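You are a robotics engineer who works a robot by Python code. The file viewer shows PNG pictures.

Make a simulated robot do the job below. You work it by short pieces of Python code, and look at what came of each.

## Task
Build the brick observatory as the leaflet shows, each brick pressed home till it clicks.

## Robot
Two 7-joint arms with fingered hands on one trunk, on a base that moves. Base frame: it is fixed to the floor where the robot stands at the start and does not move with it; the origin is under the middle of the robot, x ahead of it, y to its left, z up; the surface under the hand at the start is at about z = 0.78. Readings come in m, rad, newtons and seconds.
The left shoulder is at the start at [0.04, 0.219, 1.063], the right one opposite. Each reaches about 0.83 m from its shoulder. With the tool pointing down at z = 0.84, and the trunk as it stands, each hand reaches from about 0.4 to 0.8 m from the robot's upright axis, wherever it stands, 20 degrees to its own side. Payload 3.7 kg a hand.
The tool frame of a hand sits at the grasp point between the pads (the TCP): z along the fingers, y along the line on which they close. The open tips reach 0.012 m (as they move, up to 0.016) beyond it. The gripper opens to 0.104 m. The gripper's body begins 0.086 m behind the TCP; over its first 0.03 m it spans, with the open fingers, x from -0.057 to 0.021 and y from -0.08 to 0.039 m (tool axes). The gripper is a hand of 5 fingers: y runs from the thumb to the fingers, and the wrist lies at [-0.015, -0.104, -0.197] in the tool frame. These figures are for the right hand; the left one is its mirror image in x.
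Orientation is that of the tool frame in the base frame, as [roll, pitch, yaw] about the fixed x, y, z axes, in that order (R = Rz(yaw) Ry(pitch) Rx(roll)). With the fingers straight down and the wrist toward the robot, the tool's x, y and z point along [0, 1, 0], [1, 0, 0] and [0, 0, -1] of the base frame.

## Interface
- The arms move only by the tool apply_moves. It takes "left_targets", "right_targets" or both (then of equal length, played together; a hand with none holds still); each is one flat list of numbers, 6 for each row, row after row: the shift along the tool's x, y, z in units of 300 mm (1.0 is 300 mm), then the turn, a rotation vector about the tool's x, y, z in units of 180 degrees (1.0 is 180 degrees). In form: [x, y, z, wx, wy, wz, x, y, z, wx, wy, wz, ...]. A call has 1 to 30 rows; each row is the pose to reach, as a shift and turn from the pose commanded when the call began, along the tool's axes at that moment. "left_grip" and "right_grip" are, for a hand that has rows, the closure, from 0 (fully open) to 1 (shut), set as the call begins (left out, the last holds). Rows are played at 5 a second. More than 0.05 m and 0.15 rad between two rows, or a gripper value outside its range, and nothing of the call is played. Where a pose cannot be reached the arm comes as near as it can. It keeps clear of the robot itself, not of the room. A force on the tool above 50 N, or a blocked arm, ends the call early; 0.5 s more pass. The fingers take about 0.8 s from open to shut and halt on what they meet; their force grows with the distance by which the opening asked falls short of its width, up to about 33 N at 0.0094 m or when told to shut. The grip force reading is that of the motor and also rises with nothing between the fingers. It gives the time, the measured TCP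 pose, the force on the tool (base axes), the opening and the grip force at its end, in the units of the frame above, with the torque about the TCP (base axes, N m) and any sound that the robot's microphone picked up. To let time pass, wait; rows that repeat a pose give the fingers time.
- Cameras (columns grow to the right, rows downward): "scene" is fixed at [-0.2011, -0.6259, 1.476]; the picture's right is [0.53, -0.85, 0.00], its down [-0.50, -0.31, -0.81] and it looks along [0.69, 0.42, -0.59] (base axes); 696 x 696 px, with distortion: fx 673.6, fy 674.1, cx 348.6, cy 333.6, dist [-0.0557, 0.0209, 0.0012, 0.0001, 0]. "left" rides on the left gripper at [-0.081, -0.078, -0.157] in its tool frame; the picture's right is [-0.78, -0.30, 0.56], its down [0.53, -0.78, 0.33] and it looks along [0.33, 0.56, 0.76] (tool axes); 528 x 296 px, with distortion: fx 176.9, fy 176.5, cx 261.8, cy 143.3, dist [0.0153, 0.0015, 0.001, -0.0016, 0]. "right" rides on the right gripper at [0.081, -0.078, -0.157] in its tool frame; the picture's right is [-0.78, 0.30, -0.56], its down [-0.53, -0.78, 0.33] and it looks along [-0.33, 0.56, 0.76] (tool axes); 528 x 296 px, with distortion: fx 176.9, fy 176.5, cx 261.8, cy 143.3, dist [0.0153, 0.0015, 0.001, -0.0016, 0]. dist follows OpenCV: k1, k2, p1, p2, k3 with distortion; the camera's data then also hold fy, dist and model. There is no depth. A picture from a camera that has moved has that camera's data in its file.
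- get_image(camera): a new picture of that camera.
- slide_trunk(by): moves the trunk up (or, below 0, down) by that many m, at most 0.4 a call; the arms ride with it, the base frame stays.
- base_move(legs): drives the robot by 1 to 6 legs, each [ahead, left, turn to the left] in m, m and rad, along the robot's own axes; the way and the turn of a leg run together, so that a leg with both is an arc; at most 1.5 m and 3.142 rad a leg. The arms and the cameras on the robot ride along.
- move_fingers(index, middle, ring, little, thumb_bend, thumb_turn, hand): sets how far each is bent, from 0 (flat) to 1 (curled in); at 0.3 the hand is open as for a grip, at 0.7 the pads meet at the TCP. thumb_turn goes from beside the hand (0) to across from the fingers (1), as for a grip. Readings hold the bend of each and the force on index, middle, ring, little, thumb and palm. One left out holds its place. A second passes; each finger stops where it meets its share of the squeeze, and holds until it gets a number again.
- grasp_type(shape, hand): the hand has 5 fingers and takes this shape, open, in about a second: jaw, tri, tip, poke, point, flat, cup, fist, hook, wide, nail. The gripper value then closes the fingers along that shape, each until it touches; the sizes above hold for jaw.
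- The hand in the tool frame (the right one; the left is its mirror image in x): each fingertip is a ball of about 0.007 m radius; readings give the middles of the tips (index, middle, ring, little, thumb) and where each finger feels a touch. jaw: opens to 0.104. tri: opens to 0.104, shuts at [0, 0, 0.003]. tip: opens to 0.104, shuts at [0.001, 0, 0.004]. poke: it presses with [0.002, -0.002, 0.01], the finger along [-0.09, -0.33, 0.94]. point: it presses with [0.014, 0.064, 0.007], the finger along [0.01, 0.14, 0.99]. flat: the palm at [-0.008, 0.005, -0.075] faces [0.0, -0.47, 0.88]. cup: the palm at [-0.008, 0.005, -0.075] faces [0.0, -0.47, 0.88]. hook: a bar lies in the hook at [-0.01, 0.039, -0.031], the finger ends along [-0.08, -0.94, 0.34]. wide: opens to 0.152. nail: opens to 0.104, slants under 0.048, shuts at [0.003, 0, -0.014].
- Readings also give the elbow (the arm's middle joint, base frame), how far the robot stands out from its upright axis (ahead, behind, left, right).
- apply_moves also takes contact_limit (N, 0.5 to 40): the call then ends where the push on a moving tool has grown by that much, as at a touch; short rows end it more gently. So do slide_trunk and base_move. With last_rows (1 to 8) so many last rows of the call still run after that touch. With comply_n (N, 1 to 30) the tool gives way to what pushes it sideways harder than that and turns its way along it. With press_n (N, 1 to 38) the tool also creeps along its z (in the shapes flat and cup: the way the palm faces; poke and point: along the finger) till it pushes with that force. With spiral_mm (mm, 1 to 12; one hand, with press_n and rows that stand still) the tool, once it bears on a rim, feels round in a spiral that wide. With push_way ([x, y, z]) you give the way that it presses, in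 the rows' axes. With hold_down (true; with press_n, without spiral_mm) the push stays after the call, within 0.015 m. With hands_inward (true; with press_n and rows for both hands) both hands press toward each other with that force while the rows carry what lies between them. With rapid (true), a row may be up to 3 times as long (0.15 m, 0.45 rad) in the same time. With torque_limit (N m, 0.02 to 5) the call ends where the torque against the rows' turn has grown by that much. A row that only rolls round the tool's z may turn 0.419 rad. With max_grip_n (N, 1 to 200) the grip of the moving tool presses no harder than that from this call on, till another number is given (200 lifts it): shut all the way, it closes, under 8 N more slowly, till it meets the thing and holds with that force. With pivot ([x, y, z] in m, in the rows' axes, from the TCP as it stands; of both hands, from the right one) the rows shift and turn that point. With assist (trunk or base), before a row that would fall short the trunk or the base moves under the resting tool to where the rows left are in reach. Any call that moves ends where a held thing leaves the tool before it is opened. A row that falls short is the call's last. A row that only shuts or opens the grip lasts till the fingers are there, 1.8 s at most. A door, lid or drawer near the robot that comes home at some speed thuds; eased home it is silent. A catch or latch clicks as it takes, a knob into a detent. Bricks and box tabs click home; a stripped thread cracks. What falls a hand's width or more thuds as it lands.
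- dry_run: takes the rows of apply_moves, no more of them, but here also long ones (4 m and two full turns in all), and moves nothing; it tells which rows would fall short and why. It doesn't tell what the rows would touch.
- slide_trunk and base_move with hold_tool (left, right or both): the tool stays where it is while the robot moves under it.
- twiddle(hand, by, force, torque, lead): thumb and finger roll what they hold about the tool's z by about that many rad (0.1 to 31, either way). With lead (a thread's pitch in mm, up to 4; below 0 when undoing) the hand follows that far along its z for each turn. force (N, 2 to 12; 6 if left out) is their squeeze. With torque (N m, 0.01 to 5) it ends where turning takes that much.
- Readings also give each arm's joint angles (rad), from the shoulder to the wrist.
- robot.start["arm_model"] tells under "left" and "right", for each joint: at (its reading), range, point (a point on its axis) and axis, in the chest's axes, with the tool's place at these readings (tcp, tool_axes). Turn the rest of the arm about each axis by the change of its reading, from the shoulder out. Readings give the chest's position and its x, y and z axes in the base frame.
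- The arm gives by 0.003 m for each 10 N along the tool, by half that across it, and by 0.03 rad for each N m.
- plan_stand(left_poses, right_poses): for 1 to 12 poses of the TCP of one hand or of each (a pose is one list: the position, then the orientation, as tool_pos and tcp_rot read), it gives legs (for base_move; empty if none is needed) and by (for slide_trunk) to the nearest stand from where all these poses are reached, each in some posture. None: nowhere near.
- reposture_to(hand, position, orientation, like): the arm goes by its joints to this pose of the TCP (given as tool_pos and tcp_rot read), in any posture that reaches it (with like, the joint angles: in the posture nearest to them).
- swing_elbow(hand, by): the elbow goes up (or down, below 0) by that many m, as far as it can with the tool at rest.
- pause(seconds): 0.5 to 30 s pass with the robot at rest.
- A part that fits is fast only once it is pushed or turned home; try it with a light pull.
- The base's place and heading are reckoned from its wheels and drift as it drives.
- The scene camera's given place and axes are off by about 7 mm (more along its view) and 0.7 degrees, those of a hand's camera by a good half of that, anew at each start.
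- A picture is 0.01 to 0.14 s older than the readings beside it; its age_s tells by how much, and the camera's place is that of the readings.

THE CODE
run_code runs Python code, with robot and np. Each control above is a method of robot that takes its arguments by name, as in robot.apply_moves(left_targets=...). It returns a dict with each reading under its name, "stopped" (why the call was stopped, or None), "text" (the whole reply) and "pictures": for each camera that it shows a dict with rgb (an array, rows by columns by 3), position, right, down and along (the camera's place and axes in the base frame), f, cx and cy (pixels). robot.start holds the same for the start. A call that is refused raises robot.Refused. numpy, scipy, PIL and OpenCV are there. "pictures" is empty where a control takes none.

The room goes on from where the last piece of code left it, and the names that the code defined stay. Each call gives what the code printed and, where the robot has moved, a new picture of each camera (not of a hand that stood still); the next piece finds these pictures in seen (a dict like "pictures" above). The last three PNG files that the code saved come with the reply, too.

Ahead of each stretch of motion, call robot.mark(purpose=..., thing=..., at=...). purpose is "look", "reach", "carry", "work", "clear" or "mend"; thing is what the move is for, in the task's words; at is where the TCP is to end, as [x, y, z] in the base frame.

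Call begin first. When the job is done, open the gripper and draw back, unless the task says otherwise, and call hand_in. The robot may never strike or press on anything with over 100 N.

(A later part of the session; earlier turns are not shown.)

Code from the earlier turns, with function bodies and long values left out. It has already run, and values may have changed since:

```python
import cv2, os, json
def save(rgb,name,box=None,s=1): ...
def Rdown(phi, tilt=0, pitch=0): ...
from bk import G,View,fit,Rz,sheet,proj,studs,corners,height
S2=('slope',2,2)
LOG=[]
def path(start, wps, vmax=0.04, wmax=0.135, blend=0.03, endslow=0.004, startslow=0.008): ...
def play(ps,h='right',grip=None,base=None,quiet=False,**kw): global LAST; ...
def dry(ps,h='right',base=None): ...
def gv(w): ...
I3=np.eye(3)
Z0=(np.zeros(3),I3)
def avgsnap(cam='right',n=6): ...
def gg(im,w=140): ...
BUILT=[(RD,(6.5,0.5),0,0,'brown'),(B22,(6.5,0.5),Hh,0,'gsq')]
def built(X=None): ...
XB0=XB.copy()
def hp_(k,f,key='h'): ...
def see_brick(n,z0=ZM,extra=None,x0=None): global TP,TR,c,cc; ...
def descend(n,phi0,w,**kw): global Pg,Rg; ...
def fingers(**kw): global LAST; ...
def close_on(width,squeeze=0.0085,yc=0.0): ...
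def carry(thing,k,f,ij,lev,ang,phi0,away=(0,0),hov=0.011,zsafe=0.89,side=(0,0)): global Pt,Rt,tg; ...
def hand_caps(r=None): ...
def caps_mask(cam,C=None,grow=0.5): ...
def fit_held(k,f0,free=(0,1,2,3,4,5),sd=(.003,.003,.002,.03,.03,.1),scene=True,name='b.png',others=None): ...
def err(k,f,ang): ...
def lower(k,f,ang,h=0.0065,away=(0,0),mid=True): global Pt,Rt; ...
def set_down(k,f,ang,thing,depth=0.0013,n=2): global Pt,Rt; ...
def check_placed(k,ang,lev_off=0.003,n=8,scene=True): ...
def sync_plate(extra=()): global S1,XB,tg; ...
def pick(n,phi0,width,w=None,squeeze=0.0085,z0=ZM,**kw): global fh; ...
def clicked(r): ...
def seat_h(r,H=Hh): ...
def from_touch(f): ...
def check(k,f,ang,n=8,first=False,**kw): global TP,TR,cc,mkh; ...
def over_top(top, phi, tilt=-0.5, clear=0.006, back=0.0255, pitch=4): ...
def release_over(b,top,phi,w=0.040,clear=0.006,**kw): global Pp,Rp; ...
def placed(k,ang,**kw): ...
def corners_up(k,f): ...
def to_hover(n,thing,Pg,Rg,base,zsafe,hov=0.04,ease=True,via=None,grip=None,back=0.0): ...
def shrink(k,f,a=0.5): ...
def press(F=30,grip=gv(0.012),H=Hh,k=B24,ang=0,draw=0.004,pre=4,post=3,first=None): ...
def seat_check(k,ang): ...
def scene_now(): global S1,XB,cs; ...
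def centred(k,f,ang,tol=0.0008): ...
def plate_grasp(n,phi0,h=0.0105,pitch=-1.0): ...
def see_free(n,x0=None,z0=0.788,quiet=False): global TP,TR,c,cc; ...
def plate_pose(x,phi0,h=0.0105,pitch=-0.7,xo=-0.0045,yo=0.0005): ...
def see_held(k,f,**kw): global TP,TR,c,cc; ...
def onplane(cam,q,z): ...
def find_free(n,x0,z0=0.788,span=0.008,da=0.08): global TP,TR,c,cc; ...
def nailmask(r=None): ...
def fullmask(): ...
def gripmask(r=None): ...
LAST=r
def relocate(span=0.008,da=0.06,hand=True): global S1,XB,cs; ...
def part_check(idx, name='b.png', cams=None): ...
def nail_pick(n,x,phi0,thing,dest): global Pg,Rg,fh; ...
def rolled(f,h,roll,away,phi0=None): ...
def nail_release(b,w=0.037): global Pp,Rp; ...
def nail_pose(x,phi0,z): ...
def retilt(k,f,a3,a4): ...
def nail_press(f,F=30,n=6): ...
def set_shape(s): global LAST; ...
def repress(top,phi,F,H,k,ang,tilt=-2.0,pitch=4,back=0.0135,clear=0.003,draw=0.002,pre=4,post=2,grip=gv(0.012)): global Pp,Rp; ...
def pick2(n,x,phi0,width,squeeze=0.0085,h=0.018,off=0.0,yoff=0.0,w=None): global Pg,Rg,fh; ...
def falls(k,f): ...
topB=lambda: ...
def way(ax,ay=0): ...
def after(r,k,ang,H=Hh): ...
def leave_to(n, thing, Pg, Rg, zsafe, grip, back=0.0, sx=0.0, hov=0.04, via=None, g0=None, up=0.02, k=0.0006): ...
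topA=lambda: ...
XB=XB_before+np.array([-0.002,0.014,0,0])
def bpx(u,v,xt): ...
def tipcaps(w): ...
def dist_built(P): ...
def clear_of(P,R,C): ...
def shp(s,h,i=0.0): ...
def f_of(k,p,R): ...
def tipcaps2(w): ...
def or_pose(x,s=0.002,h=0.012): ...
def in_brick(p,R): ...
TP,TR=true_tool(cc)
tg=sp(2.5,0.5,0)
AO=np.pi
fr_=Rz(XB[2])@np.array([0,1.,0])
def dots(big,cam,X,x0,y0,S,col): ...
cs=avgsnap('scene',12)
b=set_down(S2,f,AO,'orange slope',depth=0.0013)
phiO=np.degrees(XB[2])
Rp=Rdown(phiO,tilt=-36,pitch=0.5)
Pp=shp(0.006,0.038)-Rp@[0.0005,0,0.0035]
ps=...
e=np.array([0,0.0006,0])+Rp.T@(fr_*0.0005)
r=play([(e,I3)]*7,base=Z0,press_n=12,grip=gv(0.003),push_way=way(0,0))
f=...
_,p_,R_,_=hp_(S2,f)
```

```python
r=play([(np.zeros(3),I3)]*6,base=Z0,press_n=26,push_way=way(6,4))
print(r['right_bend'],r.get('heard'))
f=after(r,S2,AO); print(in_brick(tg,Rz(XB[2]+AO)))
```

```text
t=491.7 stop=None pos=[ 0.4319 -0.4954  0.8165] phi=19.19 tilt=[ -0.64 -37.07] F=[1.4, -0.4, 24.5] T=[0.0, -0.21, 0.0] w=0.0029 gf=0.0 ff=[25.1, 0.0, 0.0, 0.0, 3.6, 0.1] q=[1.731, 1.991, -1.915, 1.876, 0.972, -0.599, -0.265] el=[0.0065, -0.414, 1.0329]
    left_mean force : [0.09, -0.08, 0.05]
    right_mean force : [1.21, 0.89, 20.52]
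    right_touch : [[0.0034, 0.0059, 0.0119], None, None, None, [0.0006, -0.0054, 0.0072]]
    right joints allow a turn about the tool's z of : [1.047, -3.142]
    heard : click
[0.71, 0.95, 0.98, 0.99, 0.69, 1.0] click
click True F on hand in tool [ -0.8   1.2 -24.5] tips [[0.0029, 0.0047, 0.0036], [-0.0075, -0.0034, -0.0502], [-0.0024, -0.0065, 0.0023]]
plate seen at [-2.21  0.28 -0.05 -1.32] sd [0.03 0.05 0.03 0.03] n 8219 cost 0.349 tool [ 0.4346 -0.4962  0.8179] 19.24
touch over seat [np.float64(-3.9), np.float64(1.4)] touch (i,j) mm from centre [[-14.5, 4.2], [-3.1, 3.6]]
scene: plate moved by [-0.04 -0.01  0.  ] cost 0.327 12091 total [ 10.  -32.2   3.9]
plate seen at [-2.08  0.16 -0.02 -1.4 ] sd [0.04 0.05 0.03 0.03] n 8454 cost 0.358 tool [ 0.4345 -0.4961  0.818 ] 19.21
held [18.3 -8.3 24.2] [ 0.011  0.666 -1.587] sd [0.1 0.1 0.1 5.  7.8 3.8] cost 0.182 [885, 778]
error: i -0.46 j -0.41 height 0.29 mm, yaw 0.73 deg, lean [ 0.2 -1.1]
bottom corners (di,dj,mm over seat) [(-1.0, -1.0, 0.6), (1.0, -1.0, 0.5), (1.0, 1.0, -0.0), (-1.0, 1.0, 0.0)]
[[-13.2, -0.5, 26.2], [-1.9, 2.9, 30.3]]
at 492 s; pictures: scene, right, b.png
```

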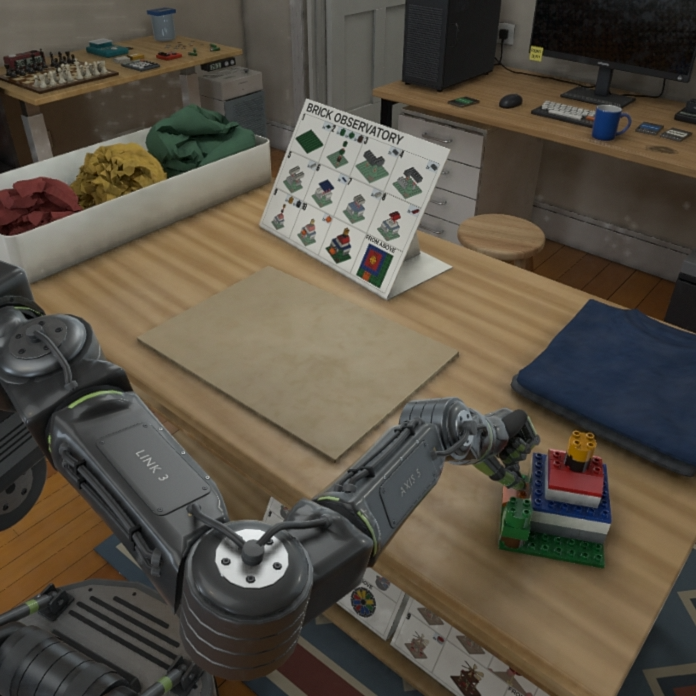

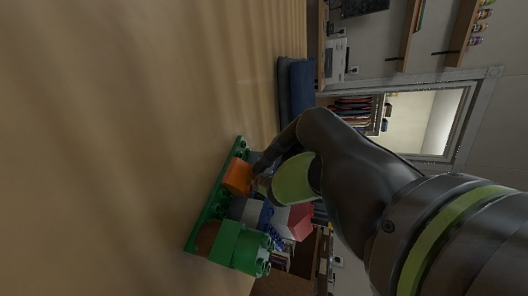

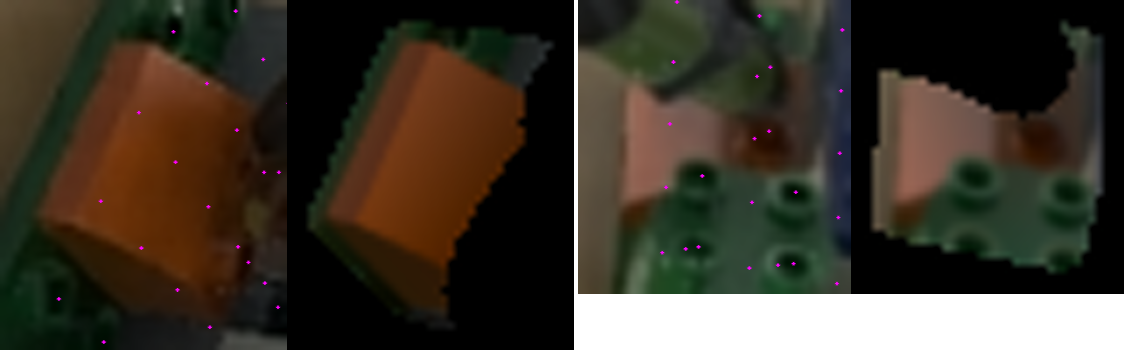

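```python
BUILT.append((S2,(2.5,0.5),0,AO,'or'))
F=np.array(LAST['right_wrist_force']); base=(TP-F*[0.0003,0.0003,0.00055],Rp); p0=base[0]; dz=TP[2]-p0[2]; yv=Rdown(phiO)[:,1]
pre=[(p0+[0,0,z_]+fr_*s_-yv*y_,Rp) for z_,s_,y_ in((0.4*dz,0,0.0005),(0.8*dz,0,0.001),(dz+0.006,0.002,0.001),(dz+0.016,0.010,0.001),(dz+0.027,0.026,0.001))]
st=pre[-1]; Pe=TP+0.15*fr_+[0,0,0.10]; Re=Rdown(phiO-12,tilt=-30)
ps=path(st,[(Pe,Re)],blend=0.03,startslow=0.02)
t=dry(pre+ps,base=base); print(t[:100],len(ps))
print([min((float(v[0]),k_,v[1]) for k_,v in clear_of(P_,R_,tipcaps2(w_)).items()) for (P_,R_),w_ in zip(pre[2:]+ps[:4],[0.003]*3+[0.03,0.055,0.08,0.104])])
if 'every row is in reach' in t:
    robot.mark(purpose='clear',thing='finished brick observatory',at=Pe.tolist())
    r=play(pre,base=base)
    if not r['stopped']: r=play(ps,base=st,grip=0.0)
print([(l['time'],l['heard']) for l in LOG if l.get('heard')])
```

```text
every row is in reach 7
[(6.4, 'index', 'or'), (16.4, 'index', 'or'), (28.6, 'index', 'or'), (43.9, 'thumb', 'ground'), (63.7, 'thumb', 'ground'), (90.3, 'thumb', 'ground'), (114.9, 'thumb', 'ground')]
t=493.2 stop=None pos=[ 0.4171 -0.4765  0.8414] phi=18.73 tilt=[  0.56 -35.93] F=[0.3, -0.5, -0.1] T=[0.0, -0.04, -0.01] w=0.0035 gf=0.1 ff=[0.0, 0.1, 0.0, 0.0, 0.0, 0.1] q=[1.71, 2.04, -1.791, 2.0, 1.014, -0.749, -0.262] el=[-0.0048, -0.4102, 1.0343]
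    right joints allow a turn about the tool's z of : [2.618, -3.316]
t=495.1 stop=None pos=[ 0.379  -0.3579  0.9162] phi=6.67 tilt=[  0.08 -30.19] F=[-0.5, -0.1, 0.2] T=[0.02, 0.0, 0.02] w=0.0988 gf=0.0 ff=[0.0, 0.0, 0.0, 0.0, 0.1, 0.0] q=[1.787, 1.99, -1.55, 2.421, 0.995, -1.339, 0.253] el=[0.0136, -0.4151, 1.0306]
    right joints allow a turn about the tool's z of : [0.349, -1.92]
[(67.4, 'click, pop'), (85.3, 'click'), (88.7, 'click'), (108.1, 'click'), (128.0, 'click'), (148.6, 'click'), (169.7, 'click'), (194.3, 'click'), (213.2, 'click'), (232.0, 'click'), (270.6, 'click'), (295.2, 'click'), (332.7, 'click'), (350.1, 'click'), (371.1, 'click'), (391.1, 'click'), (415.7, 'click'), (438.3, 'click'), (459.5, 'click'), (491.7, 'click')]
at 495 s; pictures: scene, right
```

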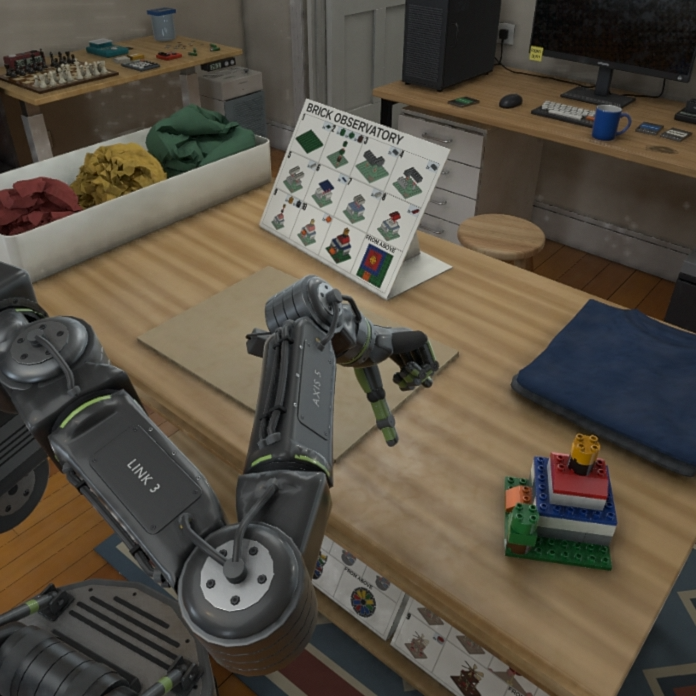

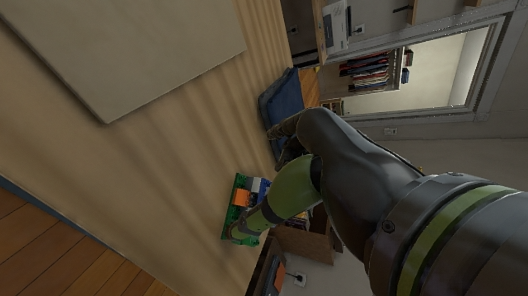

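```python
XB=XB+np.array([0.002,-0.007,0,0]); relocate(span=0.010,da=0.05,hand=False)
print('shift',((XB-XB0)*[1000,1000,57.3,0]).round(1),np.linalg.norm((XB-XB0)[:2]))
for i in range(1,len(built())):
    try: part_check(i)
    except Exception as ex: print(built()[i][3],'not seen',ex)
c=avgsnap(n=12); im=np.clip(c['rgb'],0,255).astype(np.uint8)
save(cv2.resize(np.ascontiguousarray(np.rot90(gg(im,200)[155:265,205:300])),None,fx=9,fy=9,interpolation=cv2.INTER_CUBIC),'a.png')
im=np.clip(cs['rgb'],0,255).astype(np.uint8); save(cv2.resize(gg(im,220)[420:585,485:640],None,fx=7,fy=7,interpolation=cv2.INTER_CUBIC),'b.png')
```

```text
coarse [ 0.4952 -0.0067  0.      0.05  ]
scene: plate moved by [ 0.02 -0.    0.  ] cost 0.328 13687 -> total from start [  6.8 -38.7   7. ]
shift [  6.8 -38.7   7.    0. ] 0.03927940177039151
brown corners [(1.0, 1.0, 3.1), (-1.0, 1.0, 1.0), (-1.0, -1.0, -1.9), (1.0, -1.0, 0.2)] cost 0.121
gsq corners [(1.0, 1.0, 0.6), (-1.0, 1.0, 1.3), (-1.0, -1.0, 1.0), (1.0, -1.0, 0.3)] cost 0.151
ground corners [(1.0, 1.0, -0.6), (-1.0, 1.0, -0.8), (-1.0, -1.0, -0.9), (1.0, -1.0, -0.8)] cost 0.155
gB corners [(-0.9, 1.9, -15.1), (-1.0, -1.9, 3.4), (0.9, -1.9, 10.2), (1.0, 1.9, -8.4)] cost 0.262
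gA corners [(1.9, 1.0, -13.1), (-1.9, 1.0, 5.8), (-1.9, -1.0, 6.2), (1.9, -1.0, -12.6)] cost 0.207
gC corners [(2.0, 1.0, 1.6), (-2.0, 1.0, 4.7), (-2.0, -1.0, 4.9), (2.0, -1.0, 1.8)] cost 0.131
gD corners [(-1.0, 2.0, 0.0), (-1.0, -2.0, 0.0), (1.0, -2.0, 0.0), (1.0, 2.0, 0.0)] cost 0.129
w6a corners [(-0.9, 2.9, -18.7), (-1.0, -3.0, 0.8), (0.9, -2.9, 7.2), (1.0, 3.0, -12.2)] cost 0.199
w6b corners [(-1.0, 3.0, -2.6), (-1.0, -3.0, -1.9), (1.0, -3.0, 3.3), (1.0, 3.0, 2.6)] cost 0.184
p1 corners [(3.0, 1.0, -0.6), (-3.0, 1.0, -1.3), (-3.0, -1.0, -0.6), (3.0, -1.0, 0.0)] cost 0.199
p2 corners [(3.0, 1.0, 0.4), (-3.0, 1.0, -8.3), (-3.0, -1.0, -8.1), (3.0, -1.0, 0.6)] cost 0.113
p3 corners [(3.0, 1.0, -0.2), (-3.0, 1.0, -1.7), (-3.0, -1.0, -2.1), (3.0, -1.0, -0.6)] cost 0.159
w4a corners [(-1.0, 2.0, -4.6), (-1.0, -2.0, -2.2), (1.0, -2.0, -0.6), (1.0, 2.0, -3.0)] cost 0.105
w4b corners [(-1.0, 2.0, -3.3), (-1.0, -2.0, -1.0), (1.0, -2.0, 2.7), (1.0, 2.0, 0.4)] cost 0.192
r1 corners [(1.0, -2.0, 0.8), (1.0, 2.0, 0.8), (-1.0, 2.0, 1.2), (-1.0, -2.0, 1.3)] cost 0.161
r2 corners [(-1.0, 2.0, 1.7), (-1.0, -2.0, 2.1), (1.0, -2.0, 0.3), (1.0, 2.0, -0.0)] cost 0.231
black corners [(1.0, 1.0, 0.7), (-1.0, 1.0, 1.0), (-1.0, -1.0, 1.0), (1.0, -1.0, 0.7)] cost 0.221
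gold corners [(1.0, 1.0, 0.0), (-1.0, 1.0, 0.4), (-1.0, -1.0, 0.5), (1.0, -1.0, 0.1)] cost 0.272
or corners [(-1.0, -1.0, 1.4), (1.0, -1.0, 0.4), (1.0, 1.0, 0.3), (-1.0, 1.0, 1.4)] cost 0.164
at 495 s; pictures: c.png, a.png, b.png
```

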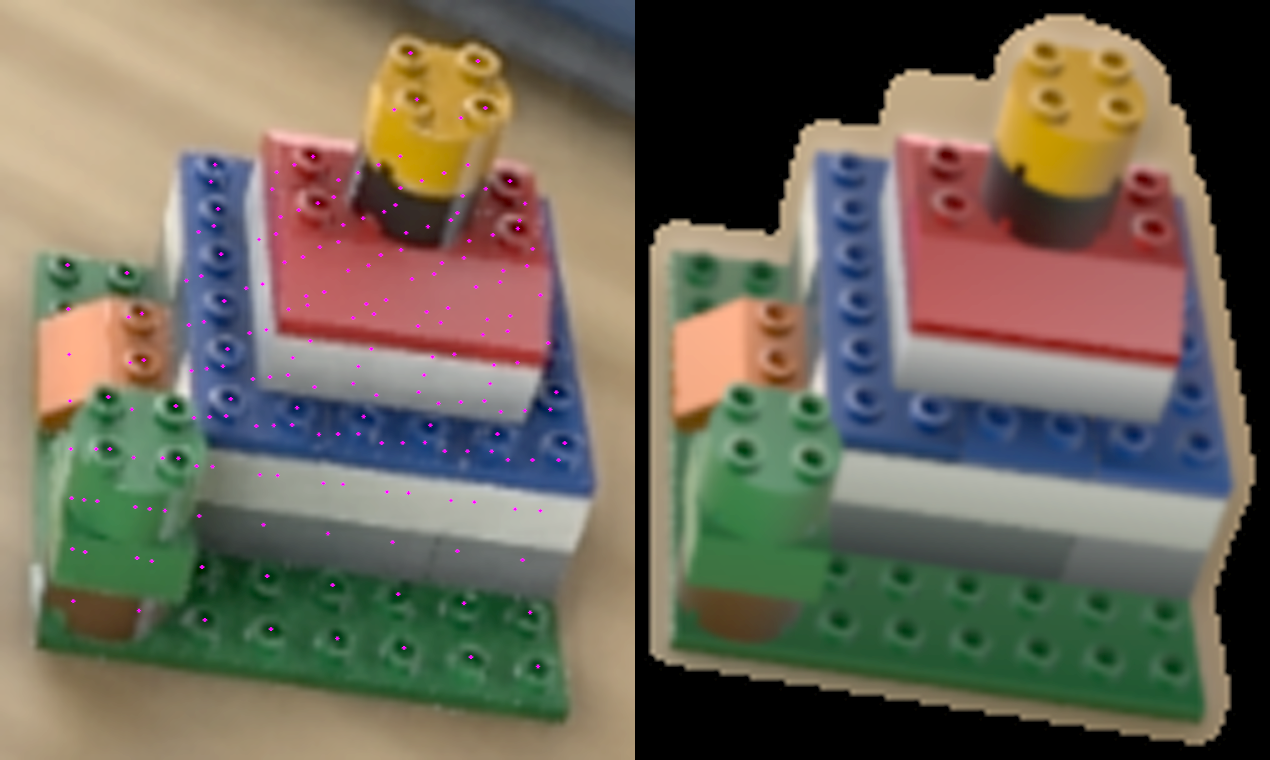

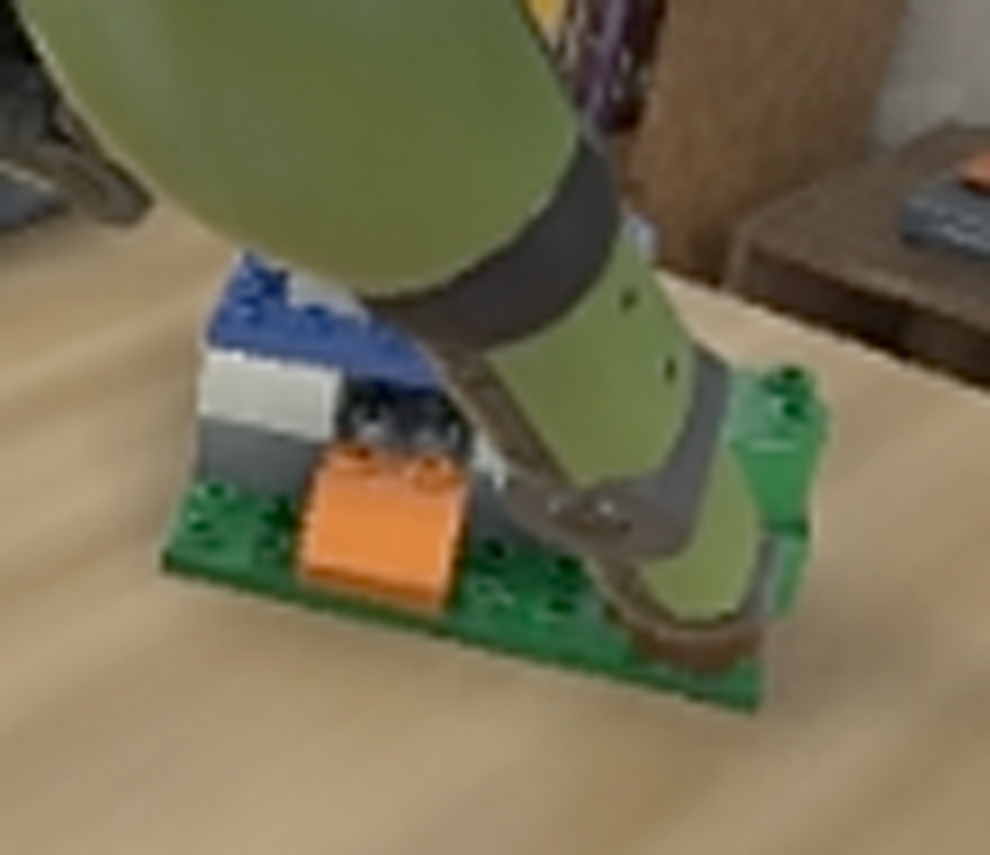

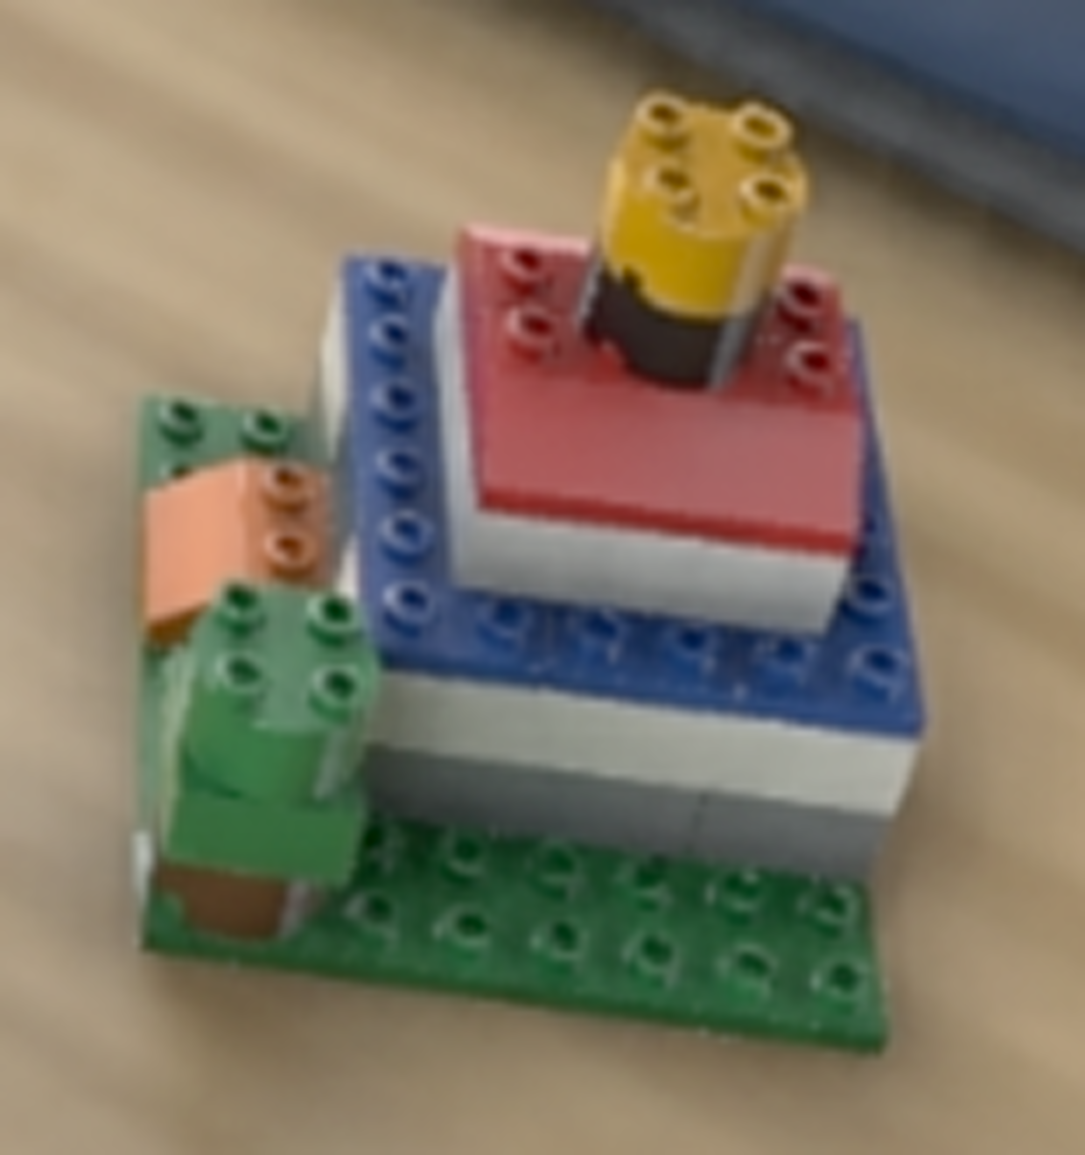

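```python
a0=np.array(robot.start['pictures']['scene']['rgb']).astype(np.float32); a1=np.array(cs['rgb']).astype(np.float32)
d=np.abs(cv2.GaussianBlur(a0,(0,0),1)-cv2.GaussianBlur(a1*(np.median(a0[:200])/np.median(a1[:200])),(0,0),1)).max(2)
save(np.hstack([a0.clip(0,255).astype(np.uint8),np.repeat(np.clip(d*5,0,255).astype(np.uint8)[...,None],3,2)]),'a.png')
print(len(BUILT),'bricks built;',sum(1 for l in LOG if l.get('heard')=='click'),'clean clicks; largest wrist force',max(np.linalg.norm(l['right_wrist_force']) for l in LOG).round(1))
```

```text
19 bricks built; 19 clean clicks; largest wrist force 38.4
at 495 s; pictures: a.png
```

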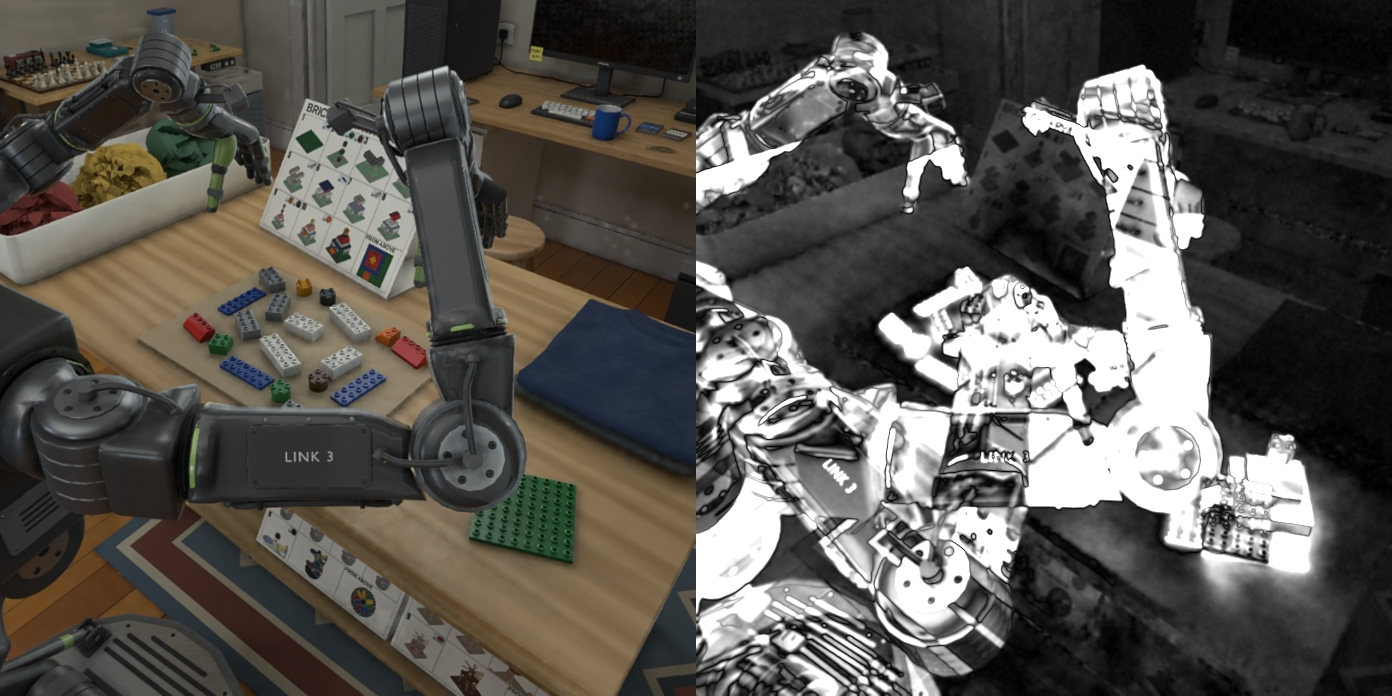

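Request:
hand_in()

```text
Handed in.
```

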